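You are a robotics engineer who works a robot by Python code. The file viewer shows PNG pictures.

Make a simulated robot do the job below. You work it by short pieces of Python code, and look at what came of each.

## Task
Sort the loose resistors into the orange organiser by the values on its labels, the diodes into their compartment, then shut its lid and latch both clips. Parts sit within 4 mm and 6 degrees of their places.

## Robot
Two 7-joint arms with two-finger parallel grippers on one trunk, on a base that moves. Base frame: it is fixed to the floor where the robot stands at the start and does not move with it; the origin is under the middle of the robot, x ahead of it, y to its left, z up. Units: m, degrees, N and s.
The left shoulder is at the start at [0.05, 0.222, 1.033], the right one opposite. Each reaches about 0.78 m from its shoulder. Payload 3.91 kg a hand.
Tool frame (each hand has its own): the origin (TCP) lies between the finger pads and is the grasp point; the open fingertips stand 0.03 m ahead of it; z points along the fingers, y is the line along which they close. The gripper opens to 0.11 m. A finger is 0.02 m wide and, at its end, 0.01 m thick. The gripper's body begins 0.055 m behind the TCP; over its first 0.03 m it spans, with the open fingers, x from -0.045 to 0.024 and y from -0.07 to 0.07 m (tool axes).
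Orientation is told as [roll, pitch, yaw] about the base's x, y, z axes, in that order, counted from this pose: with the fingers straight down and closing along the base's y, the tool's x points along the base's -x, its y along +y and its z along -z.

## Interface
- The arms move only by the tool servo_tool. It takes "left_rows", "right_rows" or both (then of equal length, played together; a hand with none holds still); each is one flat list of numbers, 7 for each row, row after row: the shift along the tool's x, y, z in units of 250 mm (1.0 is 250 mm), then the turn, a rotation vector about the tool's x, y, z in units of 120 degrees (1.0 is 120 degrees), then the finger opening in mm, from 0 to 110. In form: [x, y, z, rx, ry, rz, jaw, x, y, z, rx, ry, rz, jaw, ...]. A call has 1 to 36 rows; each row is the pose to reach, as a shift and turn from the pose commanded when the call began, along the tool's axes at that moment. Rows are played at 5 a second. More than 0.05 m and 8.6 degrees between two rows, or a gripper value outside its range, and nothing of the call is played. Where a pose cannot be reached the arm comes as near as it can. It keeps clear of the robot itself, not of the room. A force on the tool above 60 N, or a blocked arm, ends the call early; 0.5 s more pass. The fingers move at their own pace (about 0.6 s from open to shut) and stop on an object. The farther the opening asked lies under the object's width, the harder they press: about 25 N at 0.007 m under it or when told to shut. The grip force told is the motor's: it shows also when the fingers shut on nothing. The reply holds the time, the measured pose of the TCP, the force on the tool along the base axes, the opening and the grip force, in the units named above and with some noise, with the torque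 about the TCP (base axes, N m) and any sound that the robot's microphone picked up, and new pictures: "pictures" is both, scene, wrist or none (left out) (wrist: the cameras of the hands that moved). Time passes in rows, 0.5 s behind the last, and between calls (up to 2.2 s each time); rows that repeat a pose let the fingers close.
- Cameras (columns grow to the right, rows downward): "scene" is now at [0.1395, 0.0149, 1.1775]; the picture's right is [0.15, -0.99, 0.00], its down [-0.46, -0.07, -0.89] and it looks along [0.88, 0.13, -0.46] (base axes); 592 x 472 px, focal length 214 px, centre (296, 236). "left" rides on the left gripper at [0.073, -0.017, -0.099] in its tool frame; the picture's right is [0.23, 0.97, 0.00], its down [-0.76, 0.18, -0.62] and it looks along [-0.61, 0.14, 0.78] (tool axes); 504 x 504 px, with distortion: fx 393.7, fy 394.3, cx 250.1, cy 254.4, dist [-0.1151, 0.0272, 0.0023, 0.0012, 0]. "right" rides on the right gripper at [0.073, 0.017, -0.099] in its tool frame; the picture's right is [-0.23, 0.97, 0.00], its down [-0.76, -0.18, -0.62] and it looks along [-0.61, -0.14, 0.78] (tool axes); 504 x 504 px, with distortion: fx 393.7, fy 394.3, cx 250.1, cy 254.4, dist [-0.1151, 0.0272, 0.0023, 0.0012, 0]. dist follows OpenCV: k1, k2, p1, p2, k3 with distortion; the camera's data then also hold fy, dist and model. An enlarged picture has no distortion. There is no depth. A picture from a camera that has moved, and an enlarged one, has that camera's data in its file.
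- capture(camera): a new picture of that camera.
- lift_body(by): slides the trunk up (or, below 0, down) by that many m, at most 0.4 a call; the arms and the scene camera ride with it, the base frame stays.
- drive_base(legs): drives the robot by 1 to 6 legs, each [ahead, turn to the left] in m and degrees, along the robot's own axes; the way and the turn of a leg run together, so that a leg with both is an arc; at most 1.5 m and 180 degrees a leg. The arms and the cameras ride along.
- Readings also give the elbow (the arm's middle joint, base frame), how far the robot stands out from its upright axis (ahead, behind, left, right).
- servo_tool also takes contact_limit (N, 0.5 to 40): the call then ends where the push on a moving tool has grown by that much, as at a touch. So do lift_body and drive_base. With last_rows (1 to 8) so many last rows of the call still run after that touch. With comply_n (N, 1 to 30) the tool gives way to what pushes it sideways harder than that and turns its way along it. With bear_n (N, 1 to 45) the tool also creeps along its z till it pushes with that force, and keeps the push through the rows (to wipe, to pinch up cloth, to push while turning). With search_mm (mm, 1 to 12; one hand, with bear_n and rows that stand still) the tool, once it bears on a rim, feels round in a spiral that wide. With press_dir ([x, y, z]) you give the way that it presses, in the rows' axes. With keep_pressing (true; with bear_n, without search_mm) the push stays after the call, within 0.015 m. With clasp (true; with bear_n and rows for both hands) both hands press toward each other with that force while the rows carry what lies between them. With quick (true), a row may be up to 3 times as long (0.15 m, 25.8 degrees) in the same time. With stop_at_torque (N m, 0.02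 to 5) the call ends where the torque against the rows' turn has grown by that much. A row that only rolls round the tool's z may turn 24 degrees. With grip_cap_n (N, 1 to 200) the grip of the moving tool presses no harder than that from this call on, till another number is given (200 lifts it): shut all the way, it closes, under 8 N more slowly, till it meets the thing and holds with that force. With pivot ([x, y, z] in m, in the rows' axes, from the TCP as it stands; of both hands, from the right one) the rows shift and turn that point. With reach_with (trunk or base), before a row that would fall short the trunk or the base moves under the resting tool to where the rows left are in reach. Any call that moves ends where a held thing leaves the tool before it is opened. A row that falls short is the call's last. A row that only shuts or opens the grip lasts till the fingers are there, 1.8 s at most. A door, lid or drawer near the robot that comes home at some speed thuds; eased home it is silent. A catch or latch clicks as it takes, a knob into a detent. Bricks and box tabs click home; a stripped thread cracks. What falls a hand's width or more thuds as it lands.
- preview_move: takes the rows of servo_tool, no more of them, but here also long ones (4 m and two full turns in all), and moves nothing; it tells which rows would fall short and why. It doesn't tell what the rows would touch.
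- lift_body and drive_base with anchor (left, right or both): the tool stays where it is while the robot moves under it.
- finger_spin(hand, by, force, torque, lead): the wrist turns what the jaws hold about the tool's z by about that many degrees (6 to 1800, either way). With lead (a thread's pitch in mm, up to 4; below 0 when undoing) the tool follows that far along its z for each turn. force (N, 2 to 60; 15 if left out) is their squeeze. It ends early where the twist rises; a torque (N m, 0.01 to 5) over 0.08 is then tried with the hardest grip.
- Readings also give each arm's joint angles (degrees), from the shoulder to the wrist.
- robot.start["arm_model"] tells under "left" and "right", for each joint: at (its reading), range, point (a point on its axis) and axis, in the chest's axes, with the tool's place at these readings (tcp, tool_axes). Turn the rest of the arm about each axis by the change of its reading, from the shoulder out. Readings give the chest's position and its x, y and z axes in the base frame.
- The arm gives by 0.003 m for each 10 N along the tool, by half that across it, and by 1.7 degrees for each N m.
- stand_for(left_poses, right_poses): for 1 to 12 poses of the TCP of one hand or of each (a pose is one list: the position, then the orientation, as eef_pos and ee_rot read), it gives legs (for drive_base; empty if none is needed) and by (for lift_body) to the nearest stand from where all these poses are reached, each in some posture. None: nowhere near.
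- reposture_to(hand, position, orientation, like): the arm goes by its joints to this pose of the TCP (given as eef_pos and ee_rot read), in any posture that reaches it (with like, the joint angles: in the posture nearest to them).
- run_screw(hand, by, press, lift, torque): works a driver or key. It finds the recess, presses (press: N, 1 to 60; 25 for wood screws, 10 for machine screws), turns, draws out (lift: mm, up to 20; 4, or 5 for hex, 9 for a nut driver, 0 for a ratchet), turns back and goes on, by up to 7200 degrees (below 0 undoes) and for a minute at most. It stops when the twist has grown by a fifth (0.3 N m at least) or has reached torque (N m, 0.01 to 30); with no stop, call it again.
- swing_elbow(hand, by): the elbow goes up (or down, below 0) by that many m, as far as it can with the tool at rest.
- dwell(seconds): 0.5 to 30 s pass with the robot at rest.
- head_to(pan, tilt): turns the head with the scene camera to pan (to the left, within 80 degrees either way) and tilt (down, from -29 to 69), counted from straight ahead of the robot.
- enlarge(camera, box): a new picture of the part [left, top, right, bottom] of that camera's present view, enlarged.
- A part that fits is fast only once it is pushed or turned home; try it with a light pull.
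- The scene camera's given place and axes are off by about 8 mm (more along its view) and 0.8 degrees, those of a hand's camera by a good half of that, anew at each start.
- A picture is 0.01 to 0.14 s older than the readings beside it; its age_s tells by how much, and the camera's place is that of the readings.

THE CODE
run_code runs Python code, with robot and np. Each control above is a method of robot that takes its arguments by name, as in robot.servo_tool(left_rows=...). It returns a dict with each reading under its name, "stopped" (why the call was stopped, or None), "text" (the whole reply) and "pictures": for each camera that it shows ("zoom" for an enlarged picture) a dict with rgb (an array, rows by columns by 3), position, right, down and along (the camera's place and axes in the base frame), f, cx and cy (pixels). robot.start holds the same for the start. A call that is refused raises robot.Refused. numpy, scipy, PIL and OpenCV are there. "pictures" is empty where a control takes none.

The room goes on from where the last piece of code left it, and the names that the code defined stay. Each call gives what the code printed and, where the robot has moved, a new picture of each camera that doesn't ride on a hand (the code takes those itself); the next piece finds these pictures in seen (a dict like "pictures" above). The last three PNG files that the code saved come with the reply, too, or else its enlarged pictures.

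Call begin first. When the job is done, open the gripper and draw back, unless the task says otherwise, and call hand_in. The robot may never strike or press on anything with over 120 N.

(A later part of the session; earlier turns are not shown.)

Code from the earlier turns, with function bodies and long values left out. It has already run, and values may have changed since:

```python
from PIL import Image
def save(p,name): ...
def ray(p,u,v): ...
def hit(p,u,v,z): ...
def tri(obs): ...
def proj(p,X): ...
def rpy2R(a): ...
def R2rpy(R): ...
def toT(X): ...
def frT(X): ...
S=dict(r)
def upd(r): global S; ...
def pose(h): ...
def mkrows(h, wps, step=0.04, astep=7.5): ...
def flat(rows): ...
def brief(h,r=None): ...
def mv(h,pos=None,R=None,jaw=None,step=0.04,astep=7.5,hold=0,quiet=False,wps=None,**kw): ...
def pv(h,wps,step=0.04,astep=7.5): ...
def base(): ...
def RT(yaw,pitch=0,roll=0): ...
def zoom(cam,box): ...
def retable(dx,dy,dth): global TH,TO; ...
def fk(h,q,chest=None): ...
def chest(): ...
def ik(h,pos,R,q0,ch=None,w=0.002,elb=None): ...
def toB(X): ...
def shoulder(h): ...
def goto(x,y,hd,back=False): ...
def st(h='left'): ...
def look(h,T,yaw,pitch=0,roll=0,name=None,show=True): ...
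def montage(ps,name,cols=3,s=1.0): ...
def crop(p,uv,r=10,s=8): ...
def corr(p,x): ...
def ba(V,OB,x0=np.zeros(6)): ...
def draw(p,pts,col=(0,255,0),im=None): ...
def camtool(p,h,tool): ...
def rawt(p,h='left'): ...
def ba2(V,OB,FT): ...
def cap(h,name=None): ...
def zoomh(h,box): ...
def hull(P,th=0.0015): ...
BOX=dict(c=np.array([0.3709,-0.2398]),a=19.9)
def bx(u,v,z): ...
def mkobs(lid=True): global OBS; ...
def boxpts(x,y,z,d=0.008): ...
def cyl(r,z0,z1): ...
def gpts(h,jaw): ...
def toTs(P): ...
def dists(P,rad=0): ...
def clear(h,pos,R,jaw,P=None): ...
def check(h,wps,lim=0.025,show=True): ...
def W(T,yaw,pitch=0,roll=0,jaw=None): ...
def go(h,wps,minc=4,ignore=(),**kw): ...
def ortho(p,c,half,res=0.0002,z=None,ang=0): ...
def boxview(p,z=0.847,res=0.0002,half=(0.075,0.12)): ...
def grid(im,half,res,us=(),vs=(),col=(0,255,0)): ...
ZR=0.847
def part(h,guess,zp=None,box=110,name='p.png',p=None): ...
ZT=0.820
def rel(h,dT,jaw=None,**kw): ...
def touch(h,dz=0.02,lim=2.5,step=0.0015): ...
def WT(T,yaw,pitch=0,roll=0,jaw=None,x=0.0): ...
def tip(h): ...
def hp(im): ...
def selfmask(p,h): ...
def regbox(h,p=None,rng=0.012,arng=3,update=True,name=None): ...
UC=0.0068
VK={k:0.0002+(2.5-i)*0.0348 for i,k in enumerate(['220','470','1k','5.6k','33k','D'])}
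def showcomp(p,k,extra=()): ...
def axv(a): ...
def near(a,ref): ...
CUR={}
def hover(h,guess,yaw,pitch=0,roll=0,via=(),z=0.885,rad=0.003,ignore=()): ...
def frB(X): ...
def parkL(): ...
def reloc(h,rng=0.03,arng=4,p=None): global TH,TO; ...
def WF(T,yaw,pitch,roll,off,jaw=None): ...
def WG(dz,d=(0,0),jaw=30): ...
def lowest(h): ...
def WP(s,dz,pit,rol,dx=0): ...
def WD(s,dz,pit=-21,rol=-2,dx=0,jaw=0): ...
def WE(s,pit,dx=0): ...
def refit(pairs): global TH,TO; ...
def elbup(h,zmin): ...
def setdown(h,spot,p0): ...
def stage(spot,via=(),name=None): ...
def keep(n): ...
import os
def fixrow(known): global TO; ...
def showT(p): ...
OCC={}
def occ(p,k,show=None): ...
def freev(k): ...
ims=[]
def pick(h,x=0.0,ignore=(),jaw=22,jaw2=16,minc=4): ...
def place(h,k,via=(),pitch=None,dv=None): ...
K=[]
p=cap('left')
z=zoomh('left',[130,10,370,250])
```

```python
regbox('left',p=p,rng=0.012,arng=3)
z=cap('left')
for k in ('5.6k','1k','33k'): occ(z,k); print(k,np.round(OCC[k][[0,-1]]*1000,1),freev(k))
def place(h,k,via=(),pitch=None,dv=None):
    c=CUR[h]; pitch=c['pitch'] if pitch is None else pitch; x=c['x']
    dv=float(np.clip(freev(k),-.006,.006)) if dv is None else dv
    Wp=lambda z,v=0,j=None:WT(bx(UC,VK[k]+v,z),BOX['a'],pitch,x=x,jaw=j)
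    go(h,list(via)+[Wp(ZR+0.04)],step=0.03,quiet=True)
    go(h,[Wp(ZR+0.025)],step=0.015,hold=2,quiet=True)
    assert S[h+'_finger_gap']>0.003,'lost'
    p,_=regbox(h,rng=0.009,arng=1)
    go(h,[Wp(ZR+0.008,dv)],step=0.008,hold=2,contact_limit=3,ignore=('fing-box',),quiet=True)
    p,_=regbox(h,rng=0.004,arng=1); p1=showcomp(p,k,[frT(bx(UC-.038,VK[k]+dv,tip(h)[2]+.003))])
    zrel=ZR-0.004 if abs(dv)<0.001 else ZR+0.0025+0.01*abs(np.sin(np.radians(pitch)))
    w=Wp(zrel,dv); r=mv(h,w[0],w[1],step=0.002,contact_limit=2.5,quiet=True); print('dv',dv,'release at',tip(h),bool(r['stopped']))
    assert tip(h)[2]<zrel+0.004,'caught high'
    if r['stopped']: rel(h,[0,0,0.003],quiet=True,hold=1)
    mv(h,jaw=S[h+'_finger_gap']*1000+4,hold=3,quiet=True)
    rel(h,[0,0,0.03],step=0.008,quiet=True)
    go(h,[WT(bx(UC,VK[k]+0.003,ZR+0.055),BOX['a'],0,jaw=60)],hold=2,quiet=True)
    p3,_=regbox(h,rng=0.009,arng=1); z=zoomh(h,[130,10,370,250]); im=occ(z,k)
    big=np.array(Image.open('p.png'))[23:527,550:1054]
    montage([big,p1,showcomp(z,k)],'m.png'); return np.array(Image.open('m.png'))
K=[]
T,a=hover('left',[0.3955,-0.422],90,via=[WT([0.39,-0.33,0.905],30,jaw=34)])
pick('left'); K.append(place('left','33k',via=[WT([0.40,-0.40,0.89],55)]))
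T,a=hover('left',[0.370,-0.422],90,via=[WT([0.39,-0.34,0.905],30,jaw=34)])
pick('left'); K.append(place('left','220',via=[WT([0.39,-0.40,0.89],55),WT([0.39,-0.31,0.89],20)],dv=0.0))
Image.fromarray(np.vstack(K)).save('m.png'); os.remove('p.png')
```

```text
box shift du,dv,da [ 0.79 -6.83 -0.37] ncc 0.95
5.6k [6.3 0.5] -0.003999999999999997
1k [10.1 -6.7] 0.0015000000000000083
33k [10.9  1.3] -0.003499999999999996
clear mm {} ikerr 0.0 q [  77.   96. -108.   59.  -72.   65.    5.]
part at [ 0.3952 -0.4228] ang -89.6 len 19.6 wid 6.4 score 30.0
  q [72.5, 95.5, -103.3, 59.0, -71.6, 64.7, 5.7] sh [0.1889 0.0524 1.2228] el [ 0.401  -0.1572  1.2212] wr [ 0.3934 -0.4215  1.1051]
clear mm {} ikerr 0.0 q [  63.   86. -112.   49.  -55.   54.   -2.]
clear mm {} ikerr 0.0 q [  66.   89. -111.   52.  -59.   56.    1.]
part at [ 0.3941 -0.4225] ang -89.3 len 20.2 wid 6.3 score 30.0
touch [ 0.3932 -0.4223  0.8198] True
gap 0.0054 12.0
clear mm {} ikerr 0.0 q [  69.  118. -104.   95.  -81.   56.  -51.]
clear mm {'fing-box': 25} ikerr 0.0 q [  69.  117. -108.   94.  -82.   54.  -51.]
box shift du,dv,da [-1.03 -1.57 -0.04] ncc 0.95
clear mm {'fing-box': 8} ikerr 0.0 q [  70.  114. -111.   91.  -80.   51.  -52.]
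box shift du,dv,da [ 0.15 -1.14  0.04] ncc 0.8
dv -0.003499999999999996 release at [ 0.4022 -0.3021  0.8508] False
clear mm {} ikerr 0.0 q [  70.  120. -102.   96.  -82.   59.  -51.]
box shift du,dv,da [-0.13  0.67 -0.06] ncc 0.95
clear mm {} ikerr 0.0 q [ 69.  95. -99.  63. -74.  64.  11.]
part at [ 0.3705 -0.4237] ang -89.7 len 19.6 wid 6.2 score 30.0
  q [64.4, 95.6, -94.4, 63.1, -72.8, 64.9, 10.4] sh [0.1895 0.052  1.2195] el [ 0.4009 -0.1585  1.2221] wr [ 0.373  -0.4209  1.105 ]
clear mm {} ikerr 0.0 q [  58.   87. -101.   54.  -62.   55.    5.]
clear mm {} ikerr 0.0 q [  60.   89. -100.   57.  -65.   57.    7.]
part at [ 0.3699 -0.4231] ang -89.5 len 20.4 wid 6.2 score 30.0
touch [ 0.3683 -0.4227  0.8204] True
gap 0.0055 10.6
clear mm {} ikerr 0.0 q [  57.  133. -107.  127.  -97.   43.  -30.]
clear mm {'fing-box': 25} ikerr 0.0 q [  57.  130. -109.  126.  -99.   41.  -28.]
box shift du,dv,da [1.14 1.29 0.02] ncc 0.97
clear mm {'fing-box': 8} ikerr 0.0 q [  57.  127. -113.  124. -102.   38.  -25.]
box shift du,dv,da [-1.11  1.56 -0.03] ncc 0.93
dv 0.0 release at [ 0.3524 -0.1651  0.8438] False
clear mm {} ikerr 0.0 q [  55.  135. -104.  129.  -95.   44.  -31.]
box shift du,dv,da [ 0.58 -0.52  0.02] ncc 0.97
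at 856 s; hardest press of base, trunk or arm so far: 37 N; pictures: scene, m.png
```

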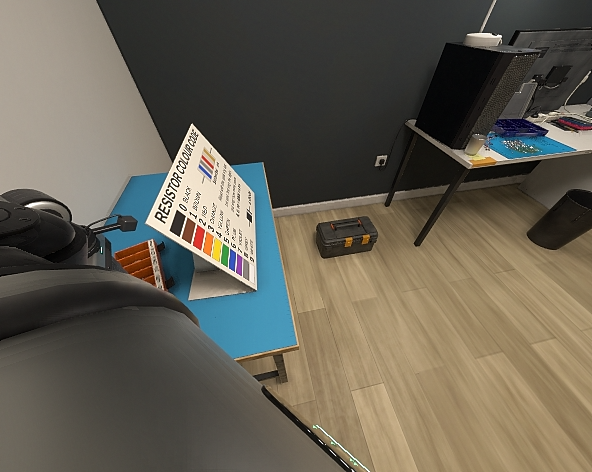

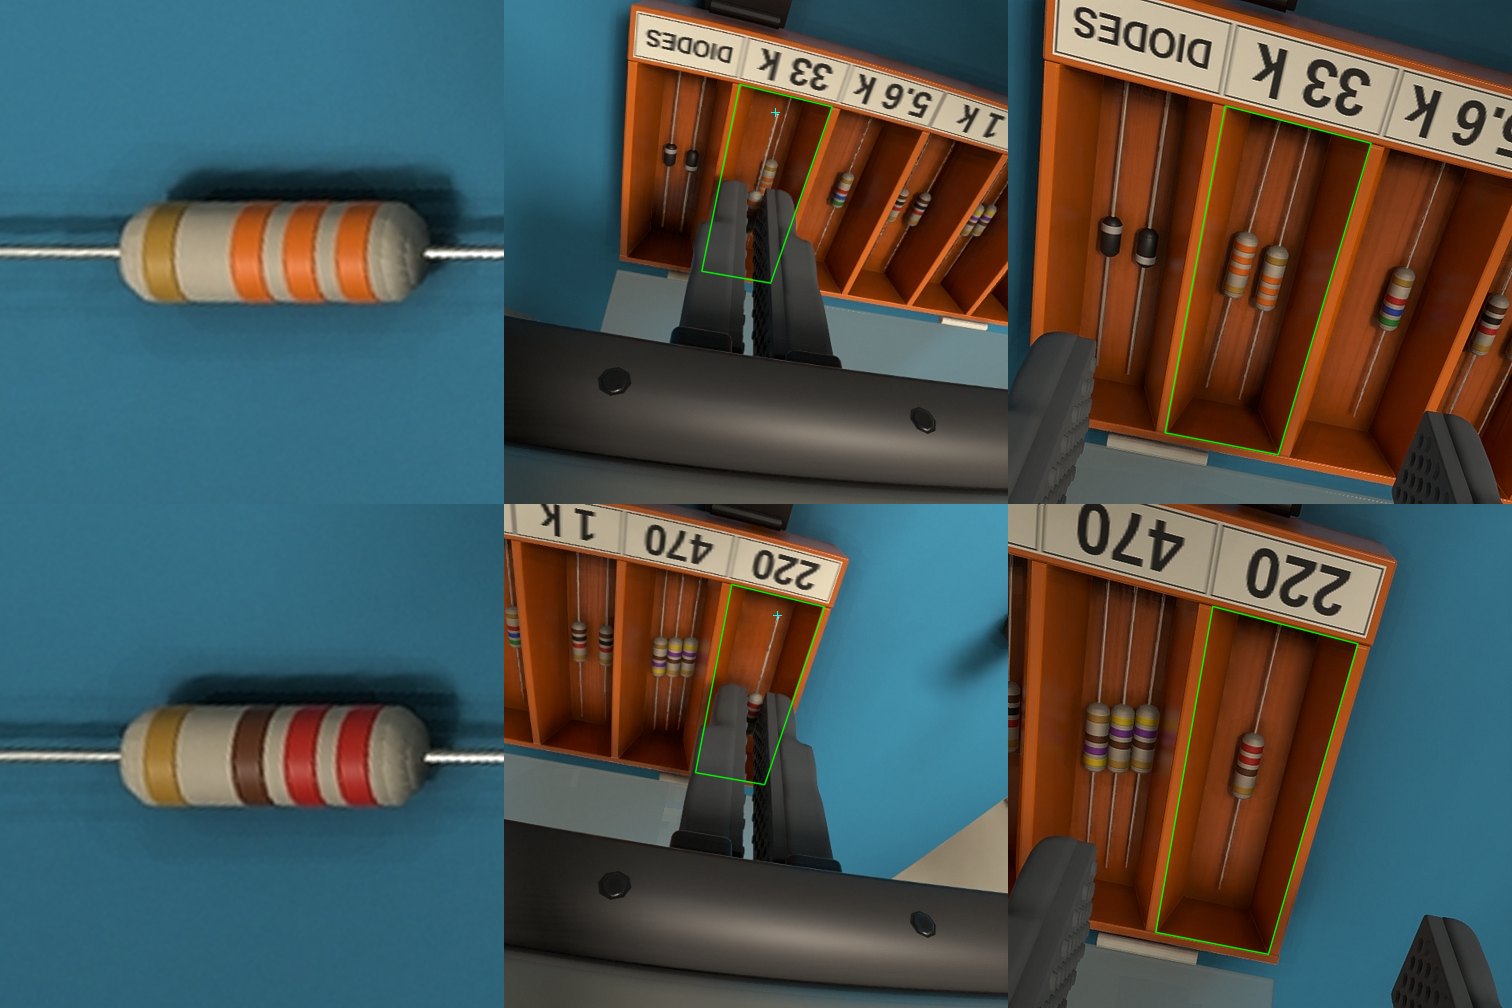

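```python
K=[]
T,a=hover('left',[0.344,-0.420],90,via=[WT([0.38,-0.33,0.905],25,jaw=34)])
pick('left'); K.append(place('left','220',via=[WT([0.38,-0.40,0.89],55),WT([0.39,-0.31,0.89],20)]))
T,a=hover('left',[0.318,-0.422],90,via=[WT([0.38,-0.33,0.905],25,jaw=34),WT([0.35,-0.40,0.89],80)])
pick('left'); K.append(place('left','220',via=[WT([0.37,-0.40,0.89],65),WT([0.39,-0.31,0.89],20)]))
T,a=hover('left',[0.292,-0.422],90,via=[WT([0.38,-0.33,0.905],25,jaw=34),WT([0.35,-0.40,0.89],85)])
pick('left'); K.append(place('left','5.6k',via=[WT([0.35,-0.41,0.88],85),WT([0.39,-0.33,0.89],25)]))
Image.fromarray(np.vstack(K)).save('m.png'); os.remove('p.png')
```

```text
clear mm {} ikerr 0.0 q [ 60.  95. -89.  68. -76.  65.  16.]
part at [ 0.3432 -0.4217] ang -89.7 len 19.6 wid 6.3 score 30.0
  q [58.1, 94.9, -87.4, 67.3, -75.3, 64.2, 15.6] sh [0.19   0.0514 1.2219] el [ 0.3979 -0.1624  1.2256] wr [ 0.3457 -0.4197  1.1057]
clear mm {} ikerr 0.0 q [ 52.  87. -93.  59. -68.  55.  12.]
clear mm {} ikerr 0.0 q [ 54.  89. -92.  61. -70.  57.  13.]
part at [ 0.3437 -0.4217] ang -89.3 len 20.4 wid 6.4 score 30.0
touch [ 0.3433 -0.4225  0.8209] True
gap 0.0055 10.8
clear mm {} ikerr 0.0 q [  50.  131. -105.  127.  -96.   38.  -28.]
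clear mm {'fing-box': 25} ikerr 0.0 q [  49.  128. -107.  126.  -99.   35.  -25.]
box shift du,dv,da [-0.09 -0.38 -0.08] ncc 0.97
clear mm {'fing-box': 8} ikerr 0.0 q [  50.  125. -109.  123. -101.   33.  -24.]
box shift du,dv,da [-1.02  0.48  0.09] ncc 0.96
dv -0.006 release at [ 0.3552 -0.173   0.8489] False
clear mm {} ikerr 0.0 q [  48.  134. -102.  129.  -93.   39.  -30.]
box shift du,dv,da [ 2.08 -1.55 -0.07] ncc 0.97
clear mm {} ikerr 0.0 q [ 53.  93. -80.  69. -78.  65.  20.]
part at [ 0.3176 -0.4239] ang -89.5 len 19.8 wid 6.3 score 30.0
  q [49.8, 93.3, -77.6, 69.9, -77.8, 64.6, 20.7] sh [0.1891 0.0517 1.2203] el [ 0.3907 -0.1681  1.2221] wr [ 0.3162 -0.4207  1.1038]
clear mm {} ikerr 0.0 q [ 45.  86. -82.  61. -73.  57.  17.]
clear mm {} ikerr 0.0 q [ 46.  88. -81.  63. -74.  59.  18.]
part at [ 0.3182 -0.4224] ang -89.3 len 20.4 wid 6.4 score 30.0
touch [ 0.3189 -0.4242  0.82  ] True
gap 0.0054 11.0
clear mm {} ikerr 0.0 q [  43.  130. -102.  127.  -94.   33.  -29.]
clear mm {'fing-box': 25} ikerr 0.0 q [  40.  127. -103.  126.  -97.   30.  -25.]
box shift du,dv,da [-0.52  0.55  0.08] ncc 0.97
clear mm {'fing-box': 8} ikerr 0.0 q [  41.  124. -106.  125. -103.   28.  -19.]
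box shift du,dv,da [-0.5   0.51  0.06] ncc 0.91
dv 0.006 release at [ 0.3504 -0.1609  0.8528] False
clear mm {} ikerr 0.0 q [ 40. 133. -99. 129. -90.  33. -31.]
box shift du,dv,da [ 0.22 -1.52 -0.08] ncc 0.95
clear mm {'body-card': 22} ikerr 0.0 q [ 45.  92. -71.  71. -80.  66.  25.]
part at [ 0.2921 -0.422 ] ang -89.4 len 19.8 wid 6.4 score 30.0
  q [40.7, 91.1, -66.3, 70.9, -80.2, 66.6, 24.7] sh [0.1891 0.0512 1.2216] el [ 0.3834 -0.1751  1.2174] wr [ 0.2913 -0.4243  1.1043]
clear mm {} ikerr 0.0 q [ 36.  85. -70.  64. -79.  58.  23.]
clear mm {'body-card': 17} ikerr 0.0 q [ 37.  87. -69.  66. -79.  60.  24.]
part at [ 0.293  -0.4225] ang -89.2 len 20.4 wid 6.4 score 30.0
touch [ 0.2899 -0.4232  0.8198] True
gap 0.0052 10.9
clear mm {} ikerr 0.0 q [ 39. 121. -93. 104. -70.  39. -51.]
clear mm {'fing-box': 25} ikerr 0.0 q [ 38. 118. -94. 103. -70.  37. -50.]
box shift du,dv,da [-1.04 -1.3   0.07] ncc 0.84
clear mm {'fing-box': 8} ikerr 0.0 q [ 38. 115. -95. 100. -70.  35. -50.]
box shift du,dv,da [ 2.79  1.13 -0.04] ncc 0.96
dv -0.003999999999999997 release at [ 0.3899 -0.2696  0.8492] False
clear mm {} ikerr 0.0 q [ 37. 123. -91. 105. -69.  40. -51.]
box shift du,dv,da [-1.94  1.09  0.06] ncc 0.95
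at 922 s; hardest press of base, trunk or arm so far: 37 N; pictures: scene, m.png
```

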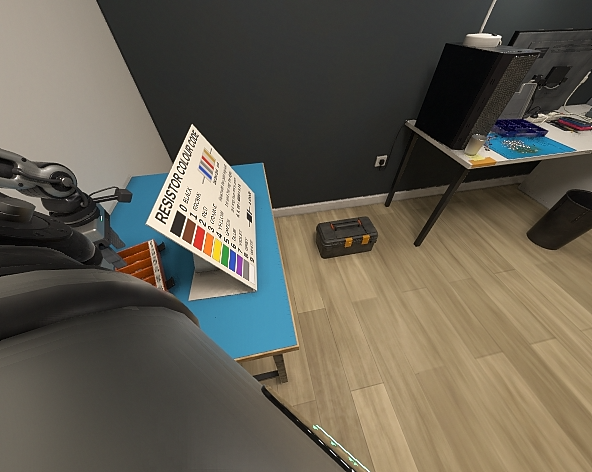

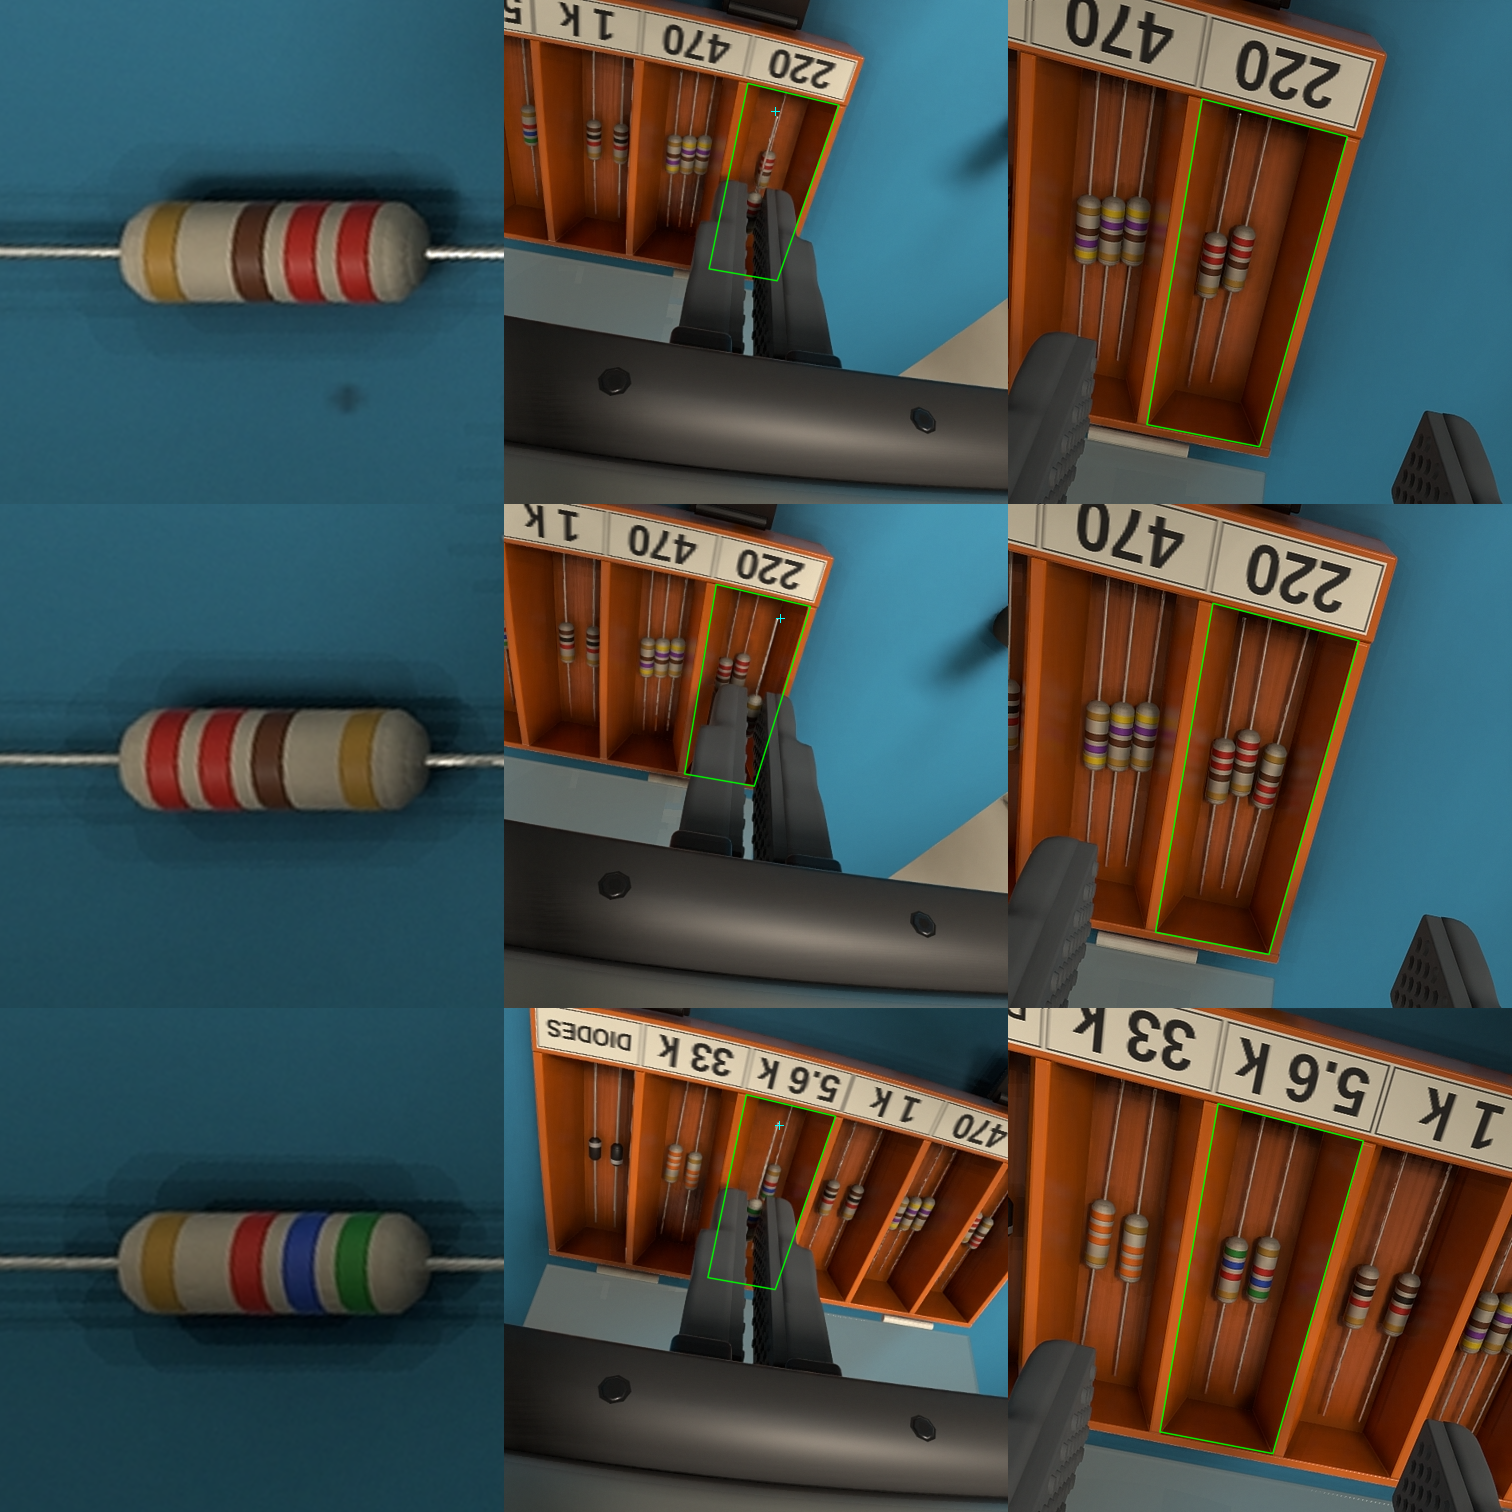

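```python
p=cap('left')
for k in ('D','33k','5.6k','1k'): occ(p,k); print(k,np.round(OCC[k][[0,-1]]*1000,1),freev(k))
K=[]
T,a=hover('left',[0.383,-0.480],90,10,via=[WT([0.39,-0.34,0.905],25,jaw=34)])
pick('left',x=-0.002); K.append(place('left','33k',via=[WT([0.39,-0.41,0.89],60,8)],pitch=7))
T,a=hover('left',[0.357,-0.480],90,9,via=[WT([0.39,-0.34,0.905],25,jaw=34)])
pick('left',x=-0.002); K.append(place('left','1k',via=[WT([0.38,-0.41,0.89],60,8),WT([0.39,-0.31,0.89],20,6)],pitch=6))
Image.fromarray(np.vstack(K)).save('m.png'); os.remove('p.png')
```

```text
D [ 6.9 -6.3] 6.938893903907228e-18
33k [ 6.3 -7.9] -0.000999999999999994
5.6k [ 6.1 -7.7] 0.008000000000000014
1k [10.5 -6.5] 0.0020000000000000087
clear mm {} ikerr 0.0 q [ 40.  90. -71.  52. -70.  56.   4.]
part at [ 0.3822 -0.4798] ang -89.5 len 19.2 wid 6.3 score 30.0
  q [35.4, 90.7, -67.6, 52.6, -69.3, 55.3, 4.6] sh [0.1895 0.0518 1.2222] el [ 0.3833 -0.1748  1.2146] wr [ 0.3838 -0.4403  1.101 ]
clear mm {} ikerr 0.0 q [ 33.  81. -69.  41. -66.  51.  -0.]
clear mm {} ikerr 0.0 q [ 33.  84. -69.  45. -67.  52.   1.]
part at [ 0.3826 -0.4803] ang -89.6 len 19.4 wid 6.3 score 30.0
touch [ 0.3828 -0.4818  0.8221] True
gap 0.0057 9.3
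clear mm {} ikerr 0.0 q [ 42. 118. -95.  94. -54.  40. -69.]
clear mm {'fing-box': 24} ikerr 0.0 q [ 39. 116. -96.  92. -51.  36. -71.]
box shift du,dv,da [-0.11 -1.47 -0.1 ] ncc 0.84
clear mm {'fing-box': 7} ikerr 0.0 q [ 40. 113. -98.  90. -50.  35. -72.]
box shift du,dv,da [ 1.03  0.72 -0.04] ncc 0.93
dv -0.000999999999999994 release at [ 0.3974 -0.3011  0.8408] False
clear mm {} ikerr 0.0 q [ 33. 119. -86.  97. -61.  42. -58.]
box shift du,dv,da [ 0.82 -1.45 -0.06] ncc 0.95
clear mm {} ikerr 0.0 q [ 32.  89. -60.  55. -76.  58.  10.]
part at [ 0.3578 -0.4799] ang -89.4 len 19.2 wid 6.3 score 30.0
  q [28.5, 88.2, -55.3, 54.0, -76.2, 59.2, 9.8] sh [0.1904 0.0519 1.2225] el [ 0.3782 -0.1792  1.2053] wr [ 0.3561 -0.4473  1.1005]
clear mm {} ikerr 0.0 q [ 27.  79. -56.  44. -76.  54.   6.]
clear mm {} ikerr 0.0 q [ 27.  82. -56.  47. -76.  55.   7.]
part at [ 0.3572 -0.4786] ang -89.4 len 19.8 wid 6.2 score 30.0
touch [ 0.3564 -0.4816  0.8206] True
gap 0.0054 10.2
clear mm {} ikerr 0.0 q [ 31. 125. -95. 110. -56.  27. -63.]
clear mm {'fing-box': 24} ikerr 0.0 q [ 27. 122. -94. 109. -52.  23. -66.]
box shift du,dv,da [-1.8   0.3   0.01] ncc 0.95
clear mm {'fing-box': 7} ikerr 0.0 q [ 26. 119. -95. 108. -53.  20. -65.]
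box shift du,dv,da [ 0.07  0.37 -0.01] ncc 0.94
dv 0.0020000000000000087 release at [ 0.3744 -0.2338  0.8491] False
clear mm {} ikerr 0.0 q [ 16. 127. -84. 114. -57.  25. -56.]
box shift du,dv,da [0.9  0.02 0.11] ncc 0.95
at 965 s; hardest press of base, trunk or arm so far: 37 N; pictures: scene, m.png
```

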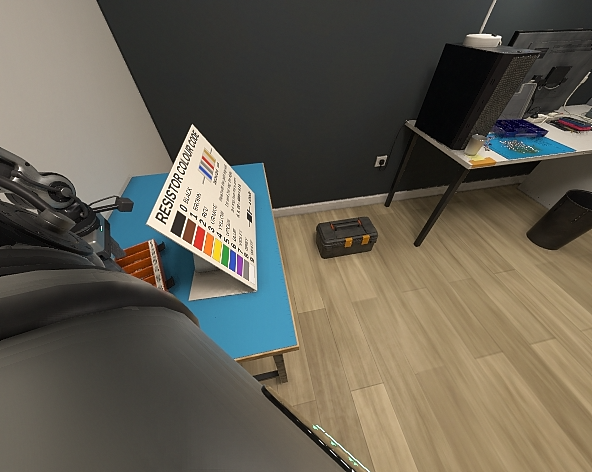

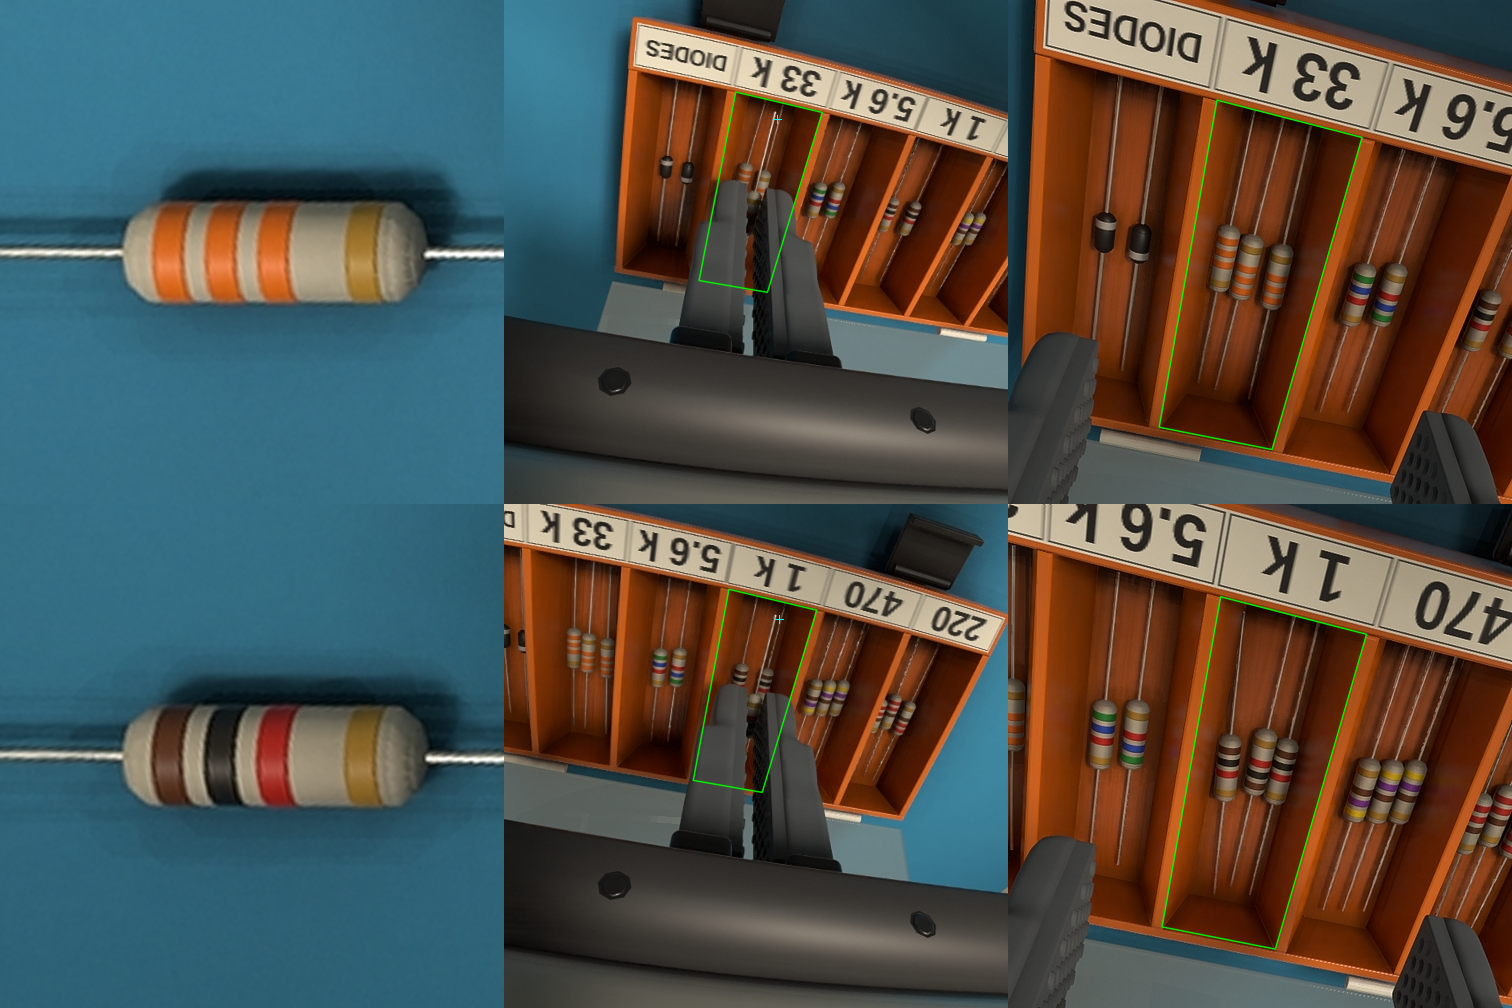

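```python
st(); r=upd(robot.swing_elbow(hand='left',by=-0.08)); st()
K=[]
T,a=hover('left',[0.331,-0.478],90,7,via=[WT([0.39,-0.34,0.905],25,jaw=34)])
pick('left',x=-0.002); K.append(place('left','5.6k',via=[WT([0.37,-0.41,0.89],60,6),WT([0.39,-0.31,0.89],20,5)],pitch=5,dv=0.006))
T,a=hover('left',[0.304,-0.480],90,6,via=[WT([0.39,-0.34,0.905],25,jaw=34),WT([0.35,-0.43,0.89],80,4)],rad=0.0026)
pick('left',x=-0.002); K.append(place('left','D',via=[WT([0.36,-0.42,0.89],70,6)],pitch=5,dv=0.0))
Image.fromarray(np.vstack(K)).save('m.png'); os.remove('p.png')
```

```text
q [17.7, 126.6, -85.1, 113.6, -58.7, 25.6, -55.0] sh [0.1893 0.0512 1.222 ] el [ 0.3961 -0.0984  1.3763] wr [ 0.3766 -0.2319  1.121 ]
  q [60.3, 128.2, -101.6, 113.5, -85.8, 50.7, -42.2] sh [0.1888 0.0513 1.2221] el [ 0.4657 -0.0254  1.3022] wr [ 0.3767 -0.2321  1.1213]
clear mm {} ikerr 0.0 q [ 65.  87. -91.  56. -77.  61.  13.]
part at [ 0.3313 -0.4743] ang -89.4 len 19.2 wid 6.3 score 30.0
  q [62.3, 86.6, -88.8, 55.2, -77.0, 60.9, 13.1] sh [0.1897 0.0516 1.2247] el [ 0.3687 -0.1864  1.2077] wr [ 0.3305 -0.4525  1.1024]
clear mm {} ikerr 0.0 q [ 54.  80. -92.  47. -68.  52.   9.]
clear mm {} ikerr 0.0 q [ 56.  82. -92.  50. -71.  54.  11.]
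part at [ 0.3312 -0.4742] ang -89.4 len 20.0 wid 6.2 score 30.0
touch [ 0.332  -0.4758  0.8217] True
gap 0.0053 10.7
clear mm {} ikerr 0.0 q [  58.  123. -103.  103.  -73.   45.  -54.]
clear mm {'fing-box': 24} ikerr 0.0 q [  58.  120. -106.  101.  -74.   41.  -54.]
box shift du,dv,da [-0.56 -2.05 -0.1 ] ncc 0.93
clear mm {'fing-box': 7} ikerr 0.0 q [  58.  118. -109.  100.  -74.   38.  -54.]
box shift du,dv,da [-0.4   1.84  0.01] ncc 0.94
dv 0.006 release at [ 0.3844 -0.2616  0.8519] False
clear mm {} ikerr 0.0 q [ 53. 122. -98. 105. -78.  47. -47.]
box shift du,dv,da [0.57 0.07 0.03] ncc 0.97
clear mm {} ikerr 0.0 q [ 59.  84. -83.  56. -80.  63.  17.]
part at [ 0.3057 -0.4798] ang -89.3 len 11.0 wid 5.4 score 30.0
  q [53.8, 84.3, -77.0, 56.5, -81.6, 63.3, 17.3] sh [0.1896 0.0514 1.2295] el [ 0.3611 -0.1913  1.2043] wr [ 0.3034 -0.4559  1.1043]
clear mm {} ikerr 0.0 q [ 47.  76. -79.  45. -76.  56.  12.]
clear mm {} ikerr 0.0 q [ 49.  78. -79.  48. -77.  58.  14.]
part at [ 0.3053 -0.4816] ang -89.3 len 11.0 wid 5.4 score 30.0
touch [ 0.3067 -0.4842  0.8209] True
gap 0.0046 10.9
clear mm {} ikerr 0.0 q [  59.  113. -102.   83.  -64.   50.  -65.]
clear mm {'fing-box': 24} ikerr 0.0 q [  57.  111. -103.   81.  -61.   47.  -67.]
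box shift du,dv,da [ 0.32  0.77 -0.17] ncc 0.92
clear mm {'fing-box': 7} ikerr 0.0 q [  57.  108. -106.   80.  -59.   44.  -68.]
box shift du,dv,da [-0.7  -1.33  0.05] ncc 0.93
dv 0.0 release at [ 0.4107 -0.3344  0.8429] False
clear mm {} ikerr 0.0 q [ 52. 114. -94.  86. -69.  54. -59.]
box shift du,dv,da [ 0.33 -2.84  0.07] ncc 0.94
at 1008 s; hardest press of base, trunk or arm so far: 37 N; pictures: scene, m.png
```

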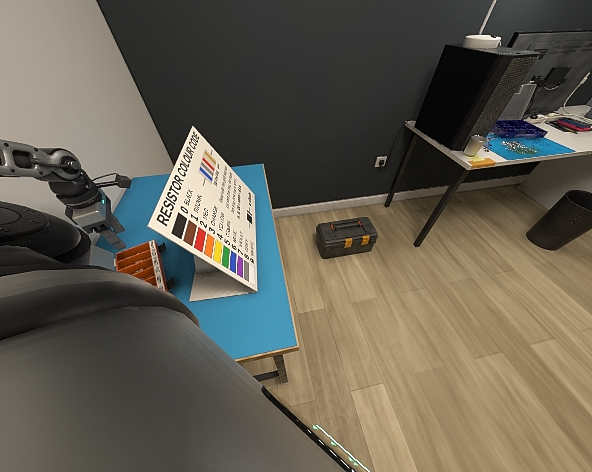

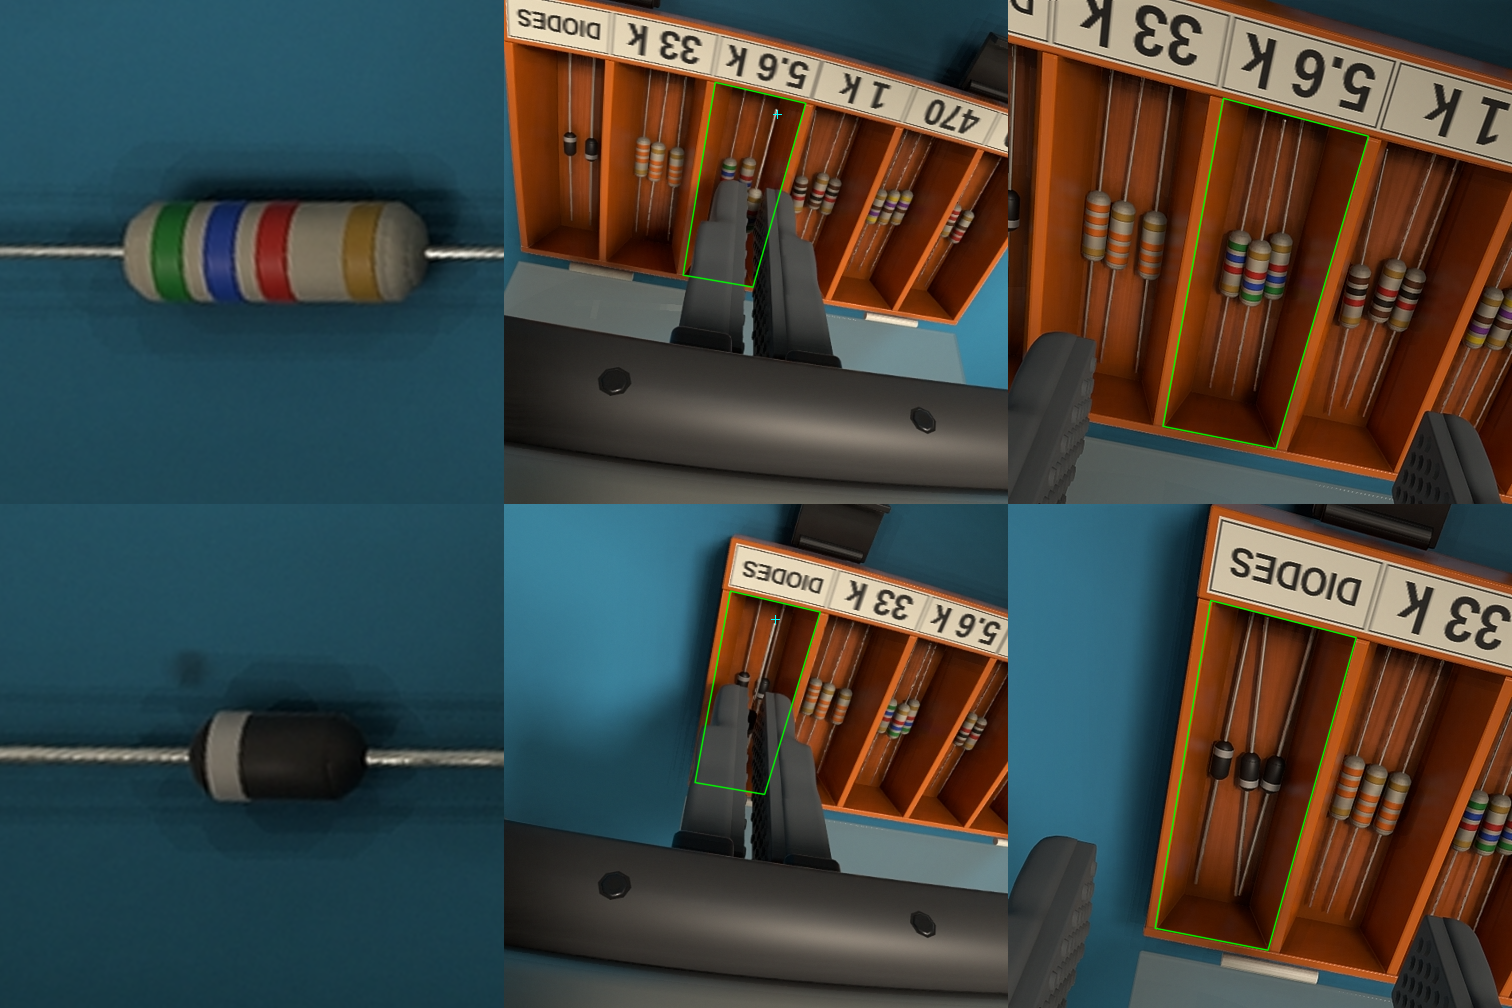

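```python
def survey():
    ims=[]
    for ks in (('D','33k'),('5.6k','1k'),('470','220')):
        go('left',[WT(bx(UC+0.03,(VK[ks[0]]+VK[ks[1]])/2+0.012,ZR+0.10),BOX['a'],jaw=90)],hold=2,quiet=True)
        p,_=regbox('left',rng=0.006,arng=1); u=proj(p,frT(bx(UC,(VK[ks[0]]+VK[ks[1]])/2,0.826))); z=zoomh('left',[u[0]-100,max(0,u[1]-100),u[0]+100,max(0,u[1]-100)+200])
        for k in ks: ims.append(ortho(z,bx(UC,VK[k],0)[:2],(0.048,0.018),0.00013,z=0.826,ang=BOX['a'])[0])
    montage(ims,'m.png',cols=2)
survey()
```

```text
clear mm {} ikerr 0.0 q [ 52. 124. -91.  94. -68.  57. -61.]
box shift du,dv,da [ 0.02  1.54 -0.03] ncc 0.92
clear mm {} ikerr 0.0 q [ 49. 134. -94. 112. -72.  49. -54.]
box shift du,dv,da [-0.24  1.01  0.02] ncc 0.92
clear mm {} ikerr 0.0 q [ 48. 142. -99. 127. -81.  43. -46.]
box shift du,dv,da [ 0.3   1.19 -0.  ] ncc 0.94
at 1011 s; hardest press of base, trunk or arm so far: 37 N; pictures: scene, m.png
```

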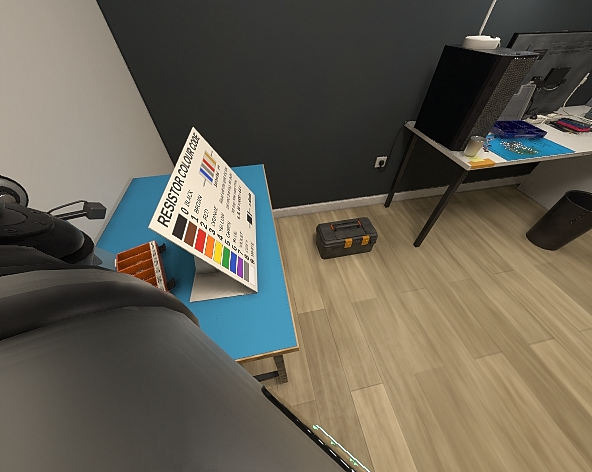

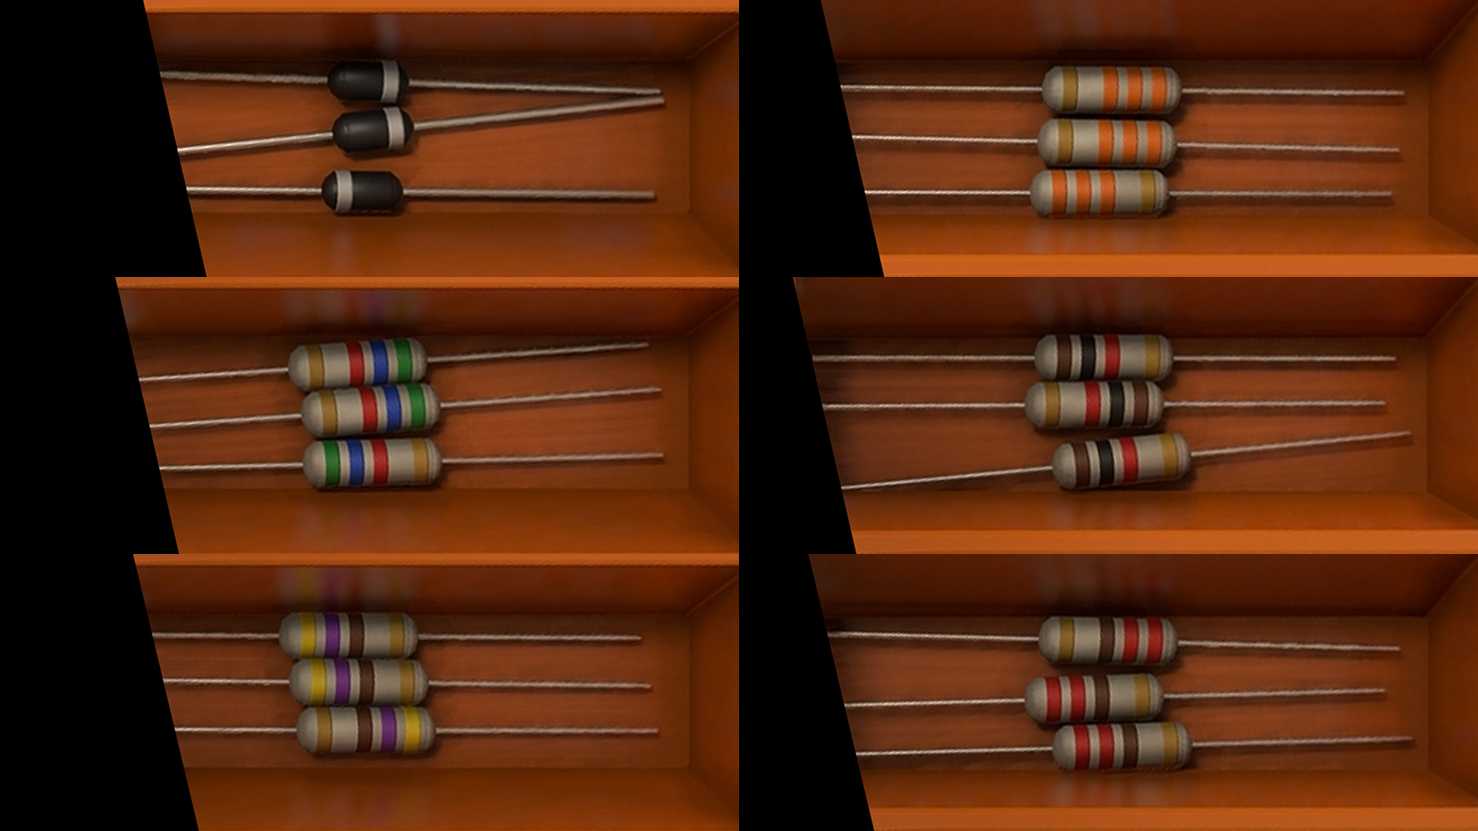

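```python
go('left',[WT(bx(0,-0.09,0.94),40,jaw=90),WT(bx(-0.045,-0.145,0.89),BOX['a']+85),WT(bx(-0.045,-0.145,0.86),BOX['a']+90,-14,jaw=70)],hold=2,quiet=True); st()
p=cap('left'); c=frT(bx(-0.062,-0.07,0.836)); u=proj(p,c); print(u)
zA=zoomh('left',[u[0]-55,u[1]-55,u[0]+55,u[1]+55]); pA_=p
go('left',[WT(bx(-0.06,-0.11,0.885),BOX['a']+50,-5),WT(bx(-0.065,-0.075,0.875),BOX['a']+25,-5)],hold=2,quiet=True); st()
p2=cap('left'); u=proj(p2,c); zB=zoomh('left',[u[0]-55,u[1]-55,u[0]+55,u[1]+55])
montage([p,zA,p2,zB],'m.png',cols=2,s=1.4)
```

```text
clear mm {} ikerr 0.0 q [ 45.  82. -81.  36. -60.  79.  13.]
  q [41.3, 82.2, -75.1, 37.1, -61.8, 79.3, 13.4] sh [0.1897 0.0511 1.2273] el [ 0.3591 -0.1909  1.186 ] wr [ 0.3991 -0.4542  1.0745]
[250.1757 269.0406]
clear mm {} ikerr 0.0 q [ 39. 103. -79.  87. -77.  57. -18.]
  q [40.7, 102.7, -80.4, 87.0, -77.9, 57.2, -17.5] sh [0.1899 0.0514 1.2269] el [ 0.4123 -0.1438  1.2642] wr [ 0.3252 -0.3587  1.0921]
at 1017 s; hardest press of base, trunk or arm so far: 37 N; pictures: scene, m.png
```

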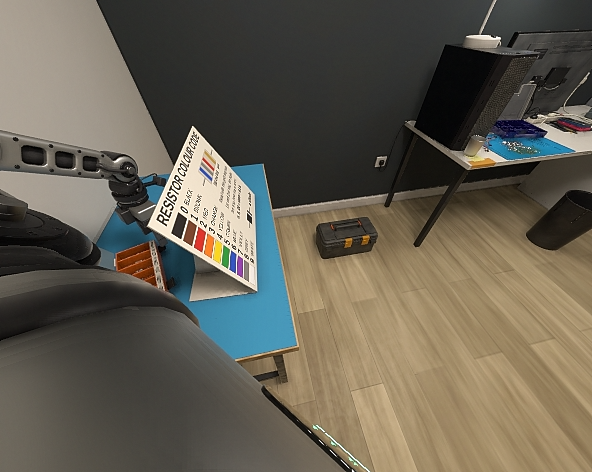

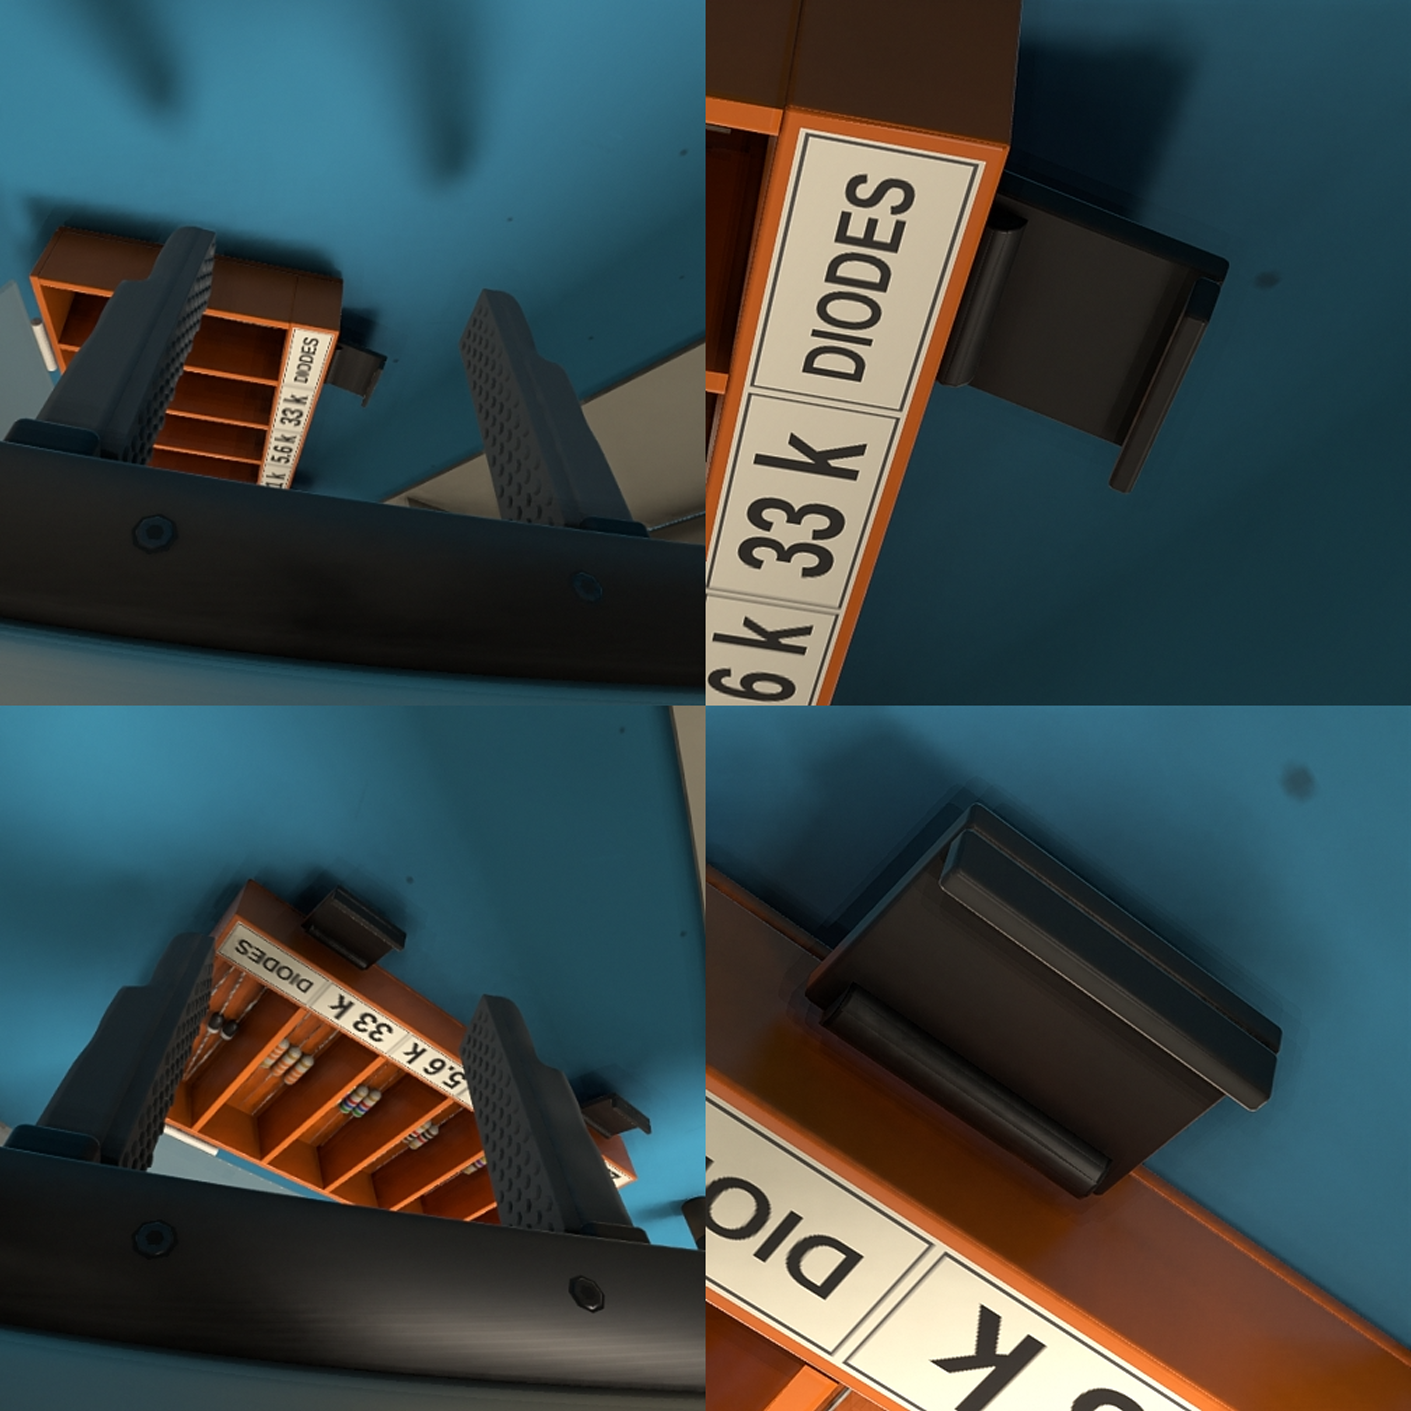

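```python
p2,_=regbox('left',p=p2,rng=0.004,arng=1)
def toBox(X):
    T=toT(X); d=T[:2]-BOX['c']; a=np.radians(BOX['a']); return np.array([d@[np.cos(a),np.sin(a)],d@[-np.sin(a),np.cos(a)],T[2]])
fa=lambda x,y:(x/1.4-504,y/1.4); fb=lambda x,y:(x/1.4-504,y/1.4-504)
for n,(A,B) in dict(hookL=((1197,317),(943,885)),hookR=((1120,490),(1257,1107)),tipL=((1228,260),(972,805)),seamL=((1218,287),(960,830)),cylL=((1005,220),(838,1005)),cylR=((955,378),(1098,1182)),lab=((900,411),(935,1245)),lab2=((752,386),(838,1357))).items():
    x,e=tri([(zA,*fa(*A)),(zB,*fb(*B))]); print(n,toBox(x)*1000,np.round(e,4))
x,e=tri([(pA_,340/1.4,329/1.4),(p2,232/1.4,(921-706)/1.4)]); print('corner',toBox(x)*1000,e)
x,e=tri([(pA_,343/1.4,280/1.4),(p2,250/1.4,(880-706)/1.4)]); print('cornerbot',toBox(x)*1000,e)
print(BOX)
```

```text
box shift du,dv,da [-0.41 -2.04  0.02] ncc 0.92
hookL [-70.0001 -84.2745 841.8503] [0. 0.]
hookR [-70.2246 -56.8064 841.9243] [0.0002 0.0002]
tipL [-72.7434 -84.3305 835.1836] [0.0002 0.0002]
seamL [-71.9759 -84.5801 838.291 ] [0.0004 0.0004]
cylL [-53.7451 -82.3068 833.5567] [0.0002 0.0002]
cylR [-53.9307 -58.1569 833.6595] [0.0002 0.0002]
lab [-48.1726 -68.6139 845.1964] [0.0003 0.0003]
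lab2 [-35.3044 -68.262  845.0566] [0.0002 0.0002]
corner [ -49.195  -105.9388  845.6703] [0.0010798714085410558, 0.001079871408540991]
cornerbot [ -49.8403 -105.0191  820.1353] [0.00011078152079053923, 0.00011078152079053667]
{'c': array([ 0.3767, -0.255 ]), 'a': np.float64(19.45284058335263)}
at 1017 s; hardest press of base, trunk or arm so far: 37 N; pictures: none, as the robot has not moved
```

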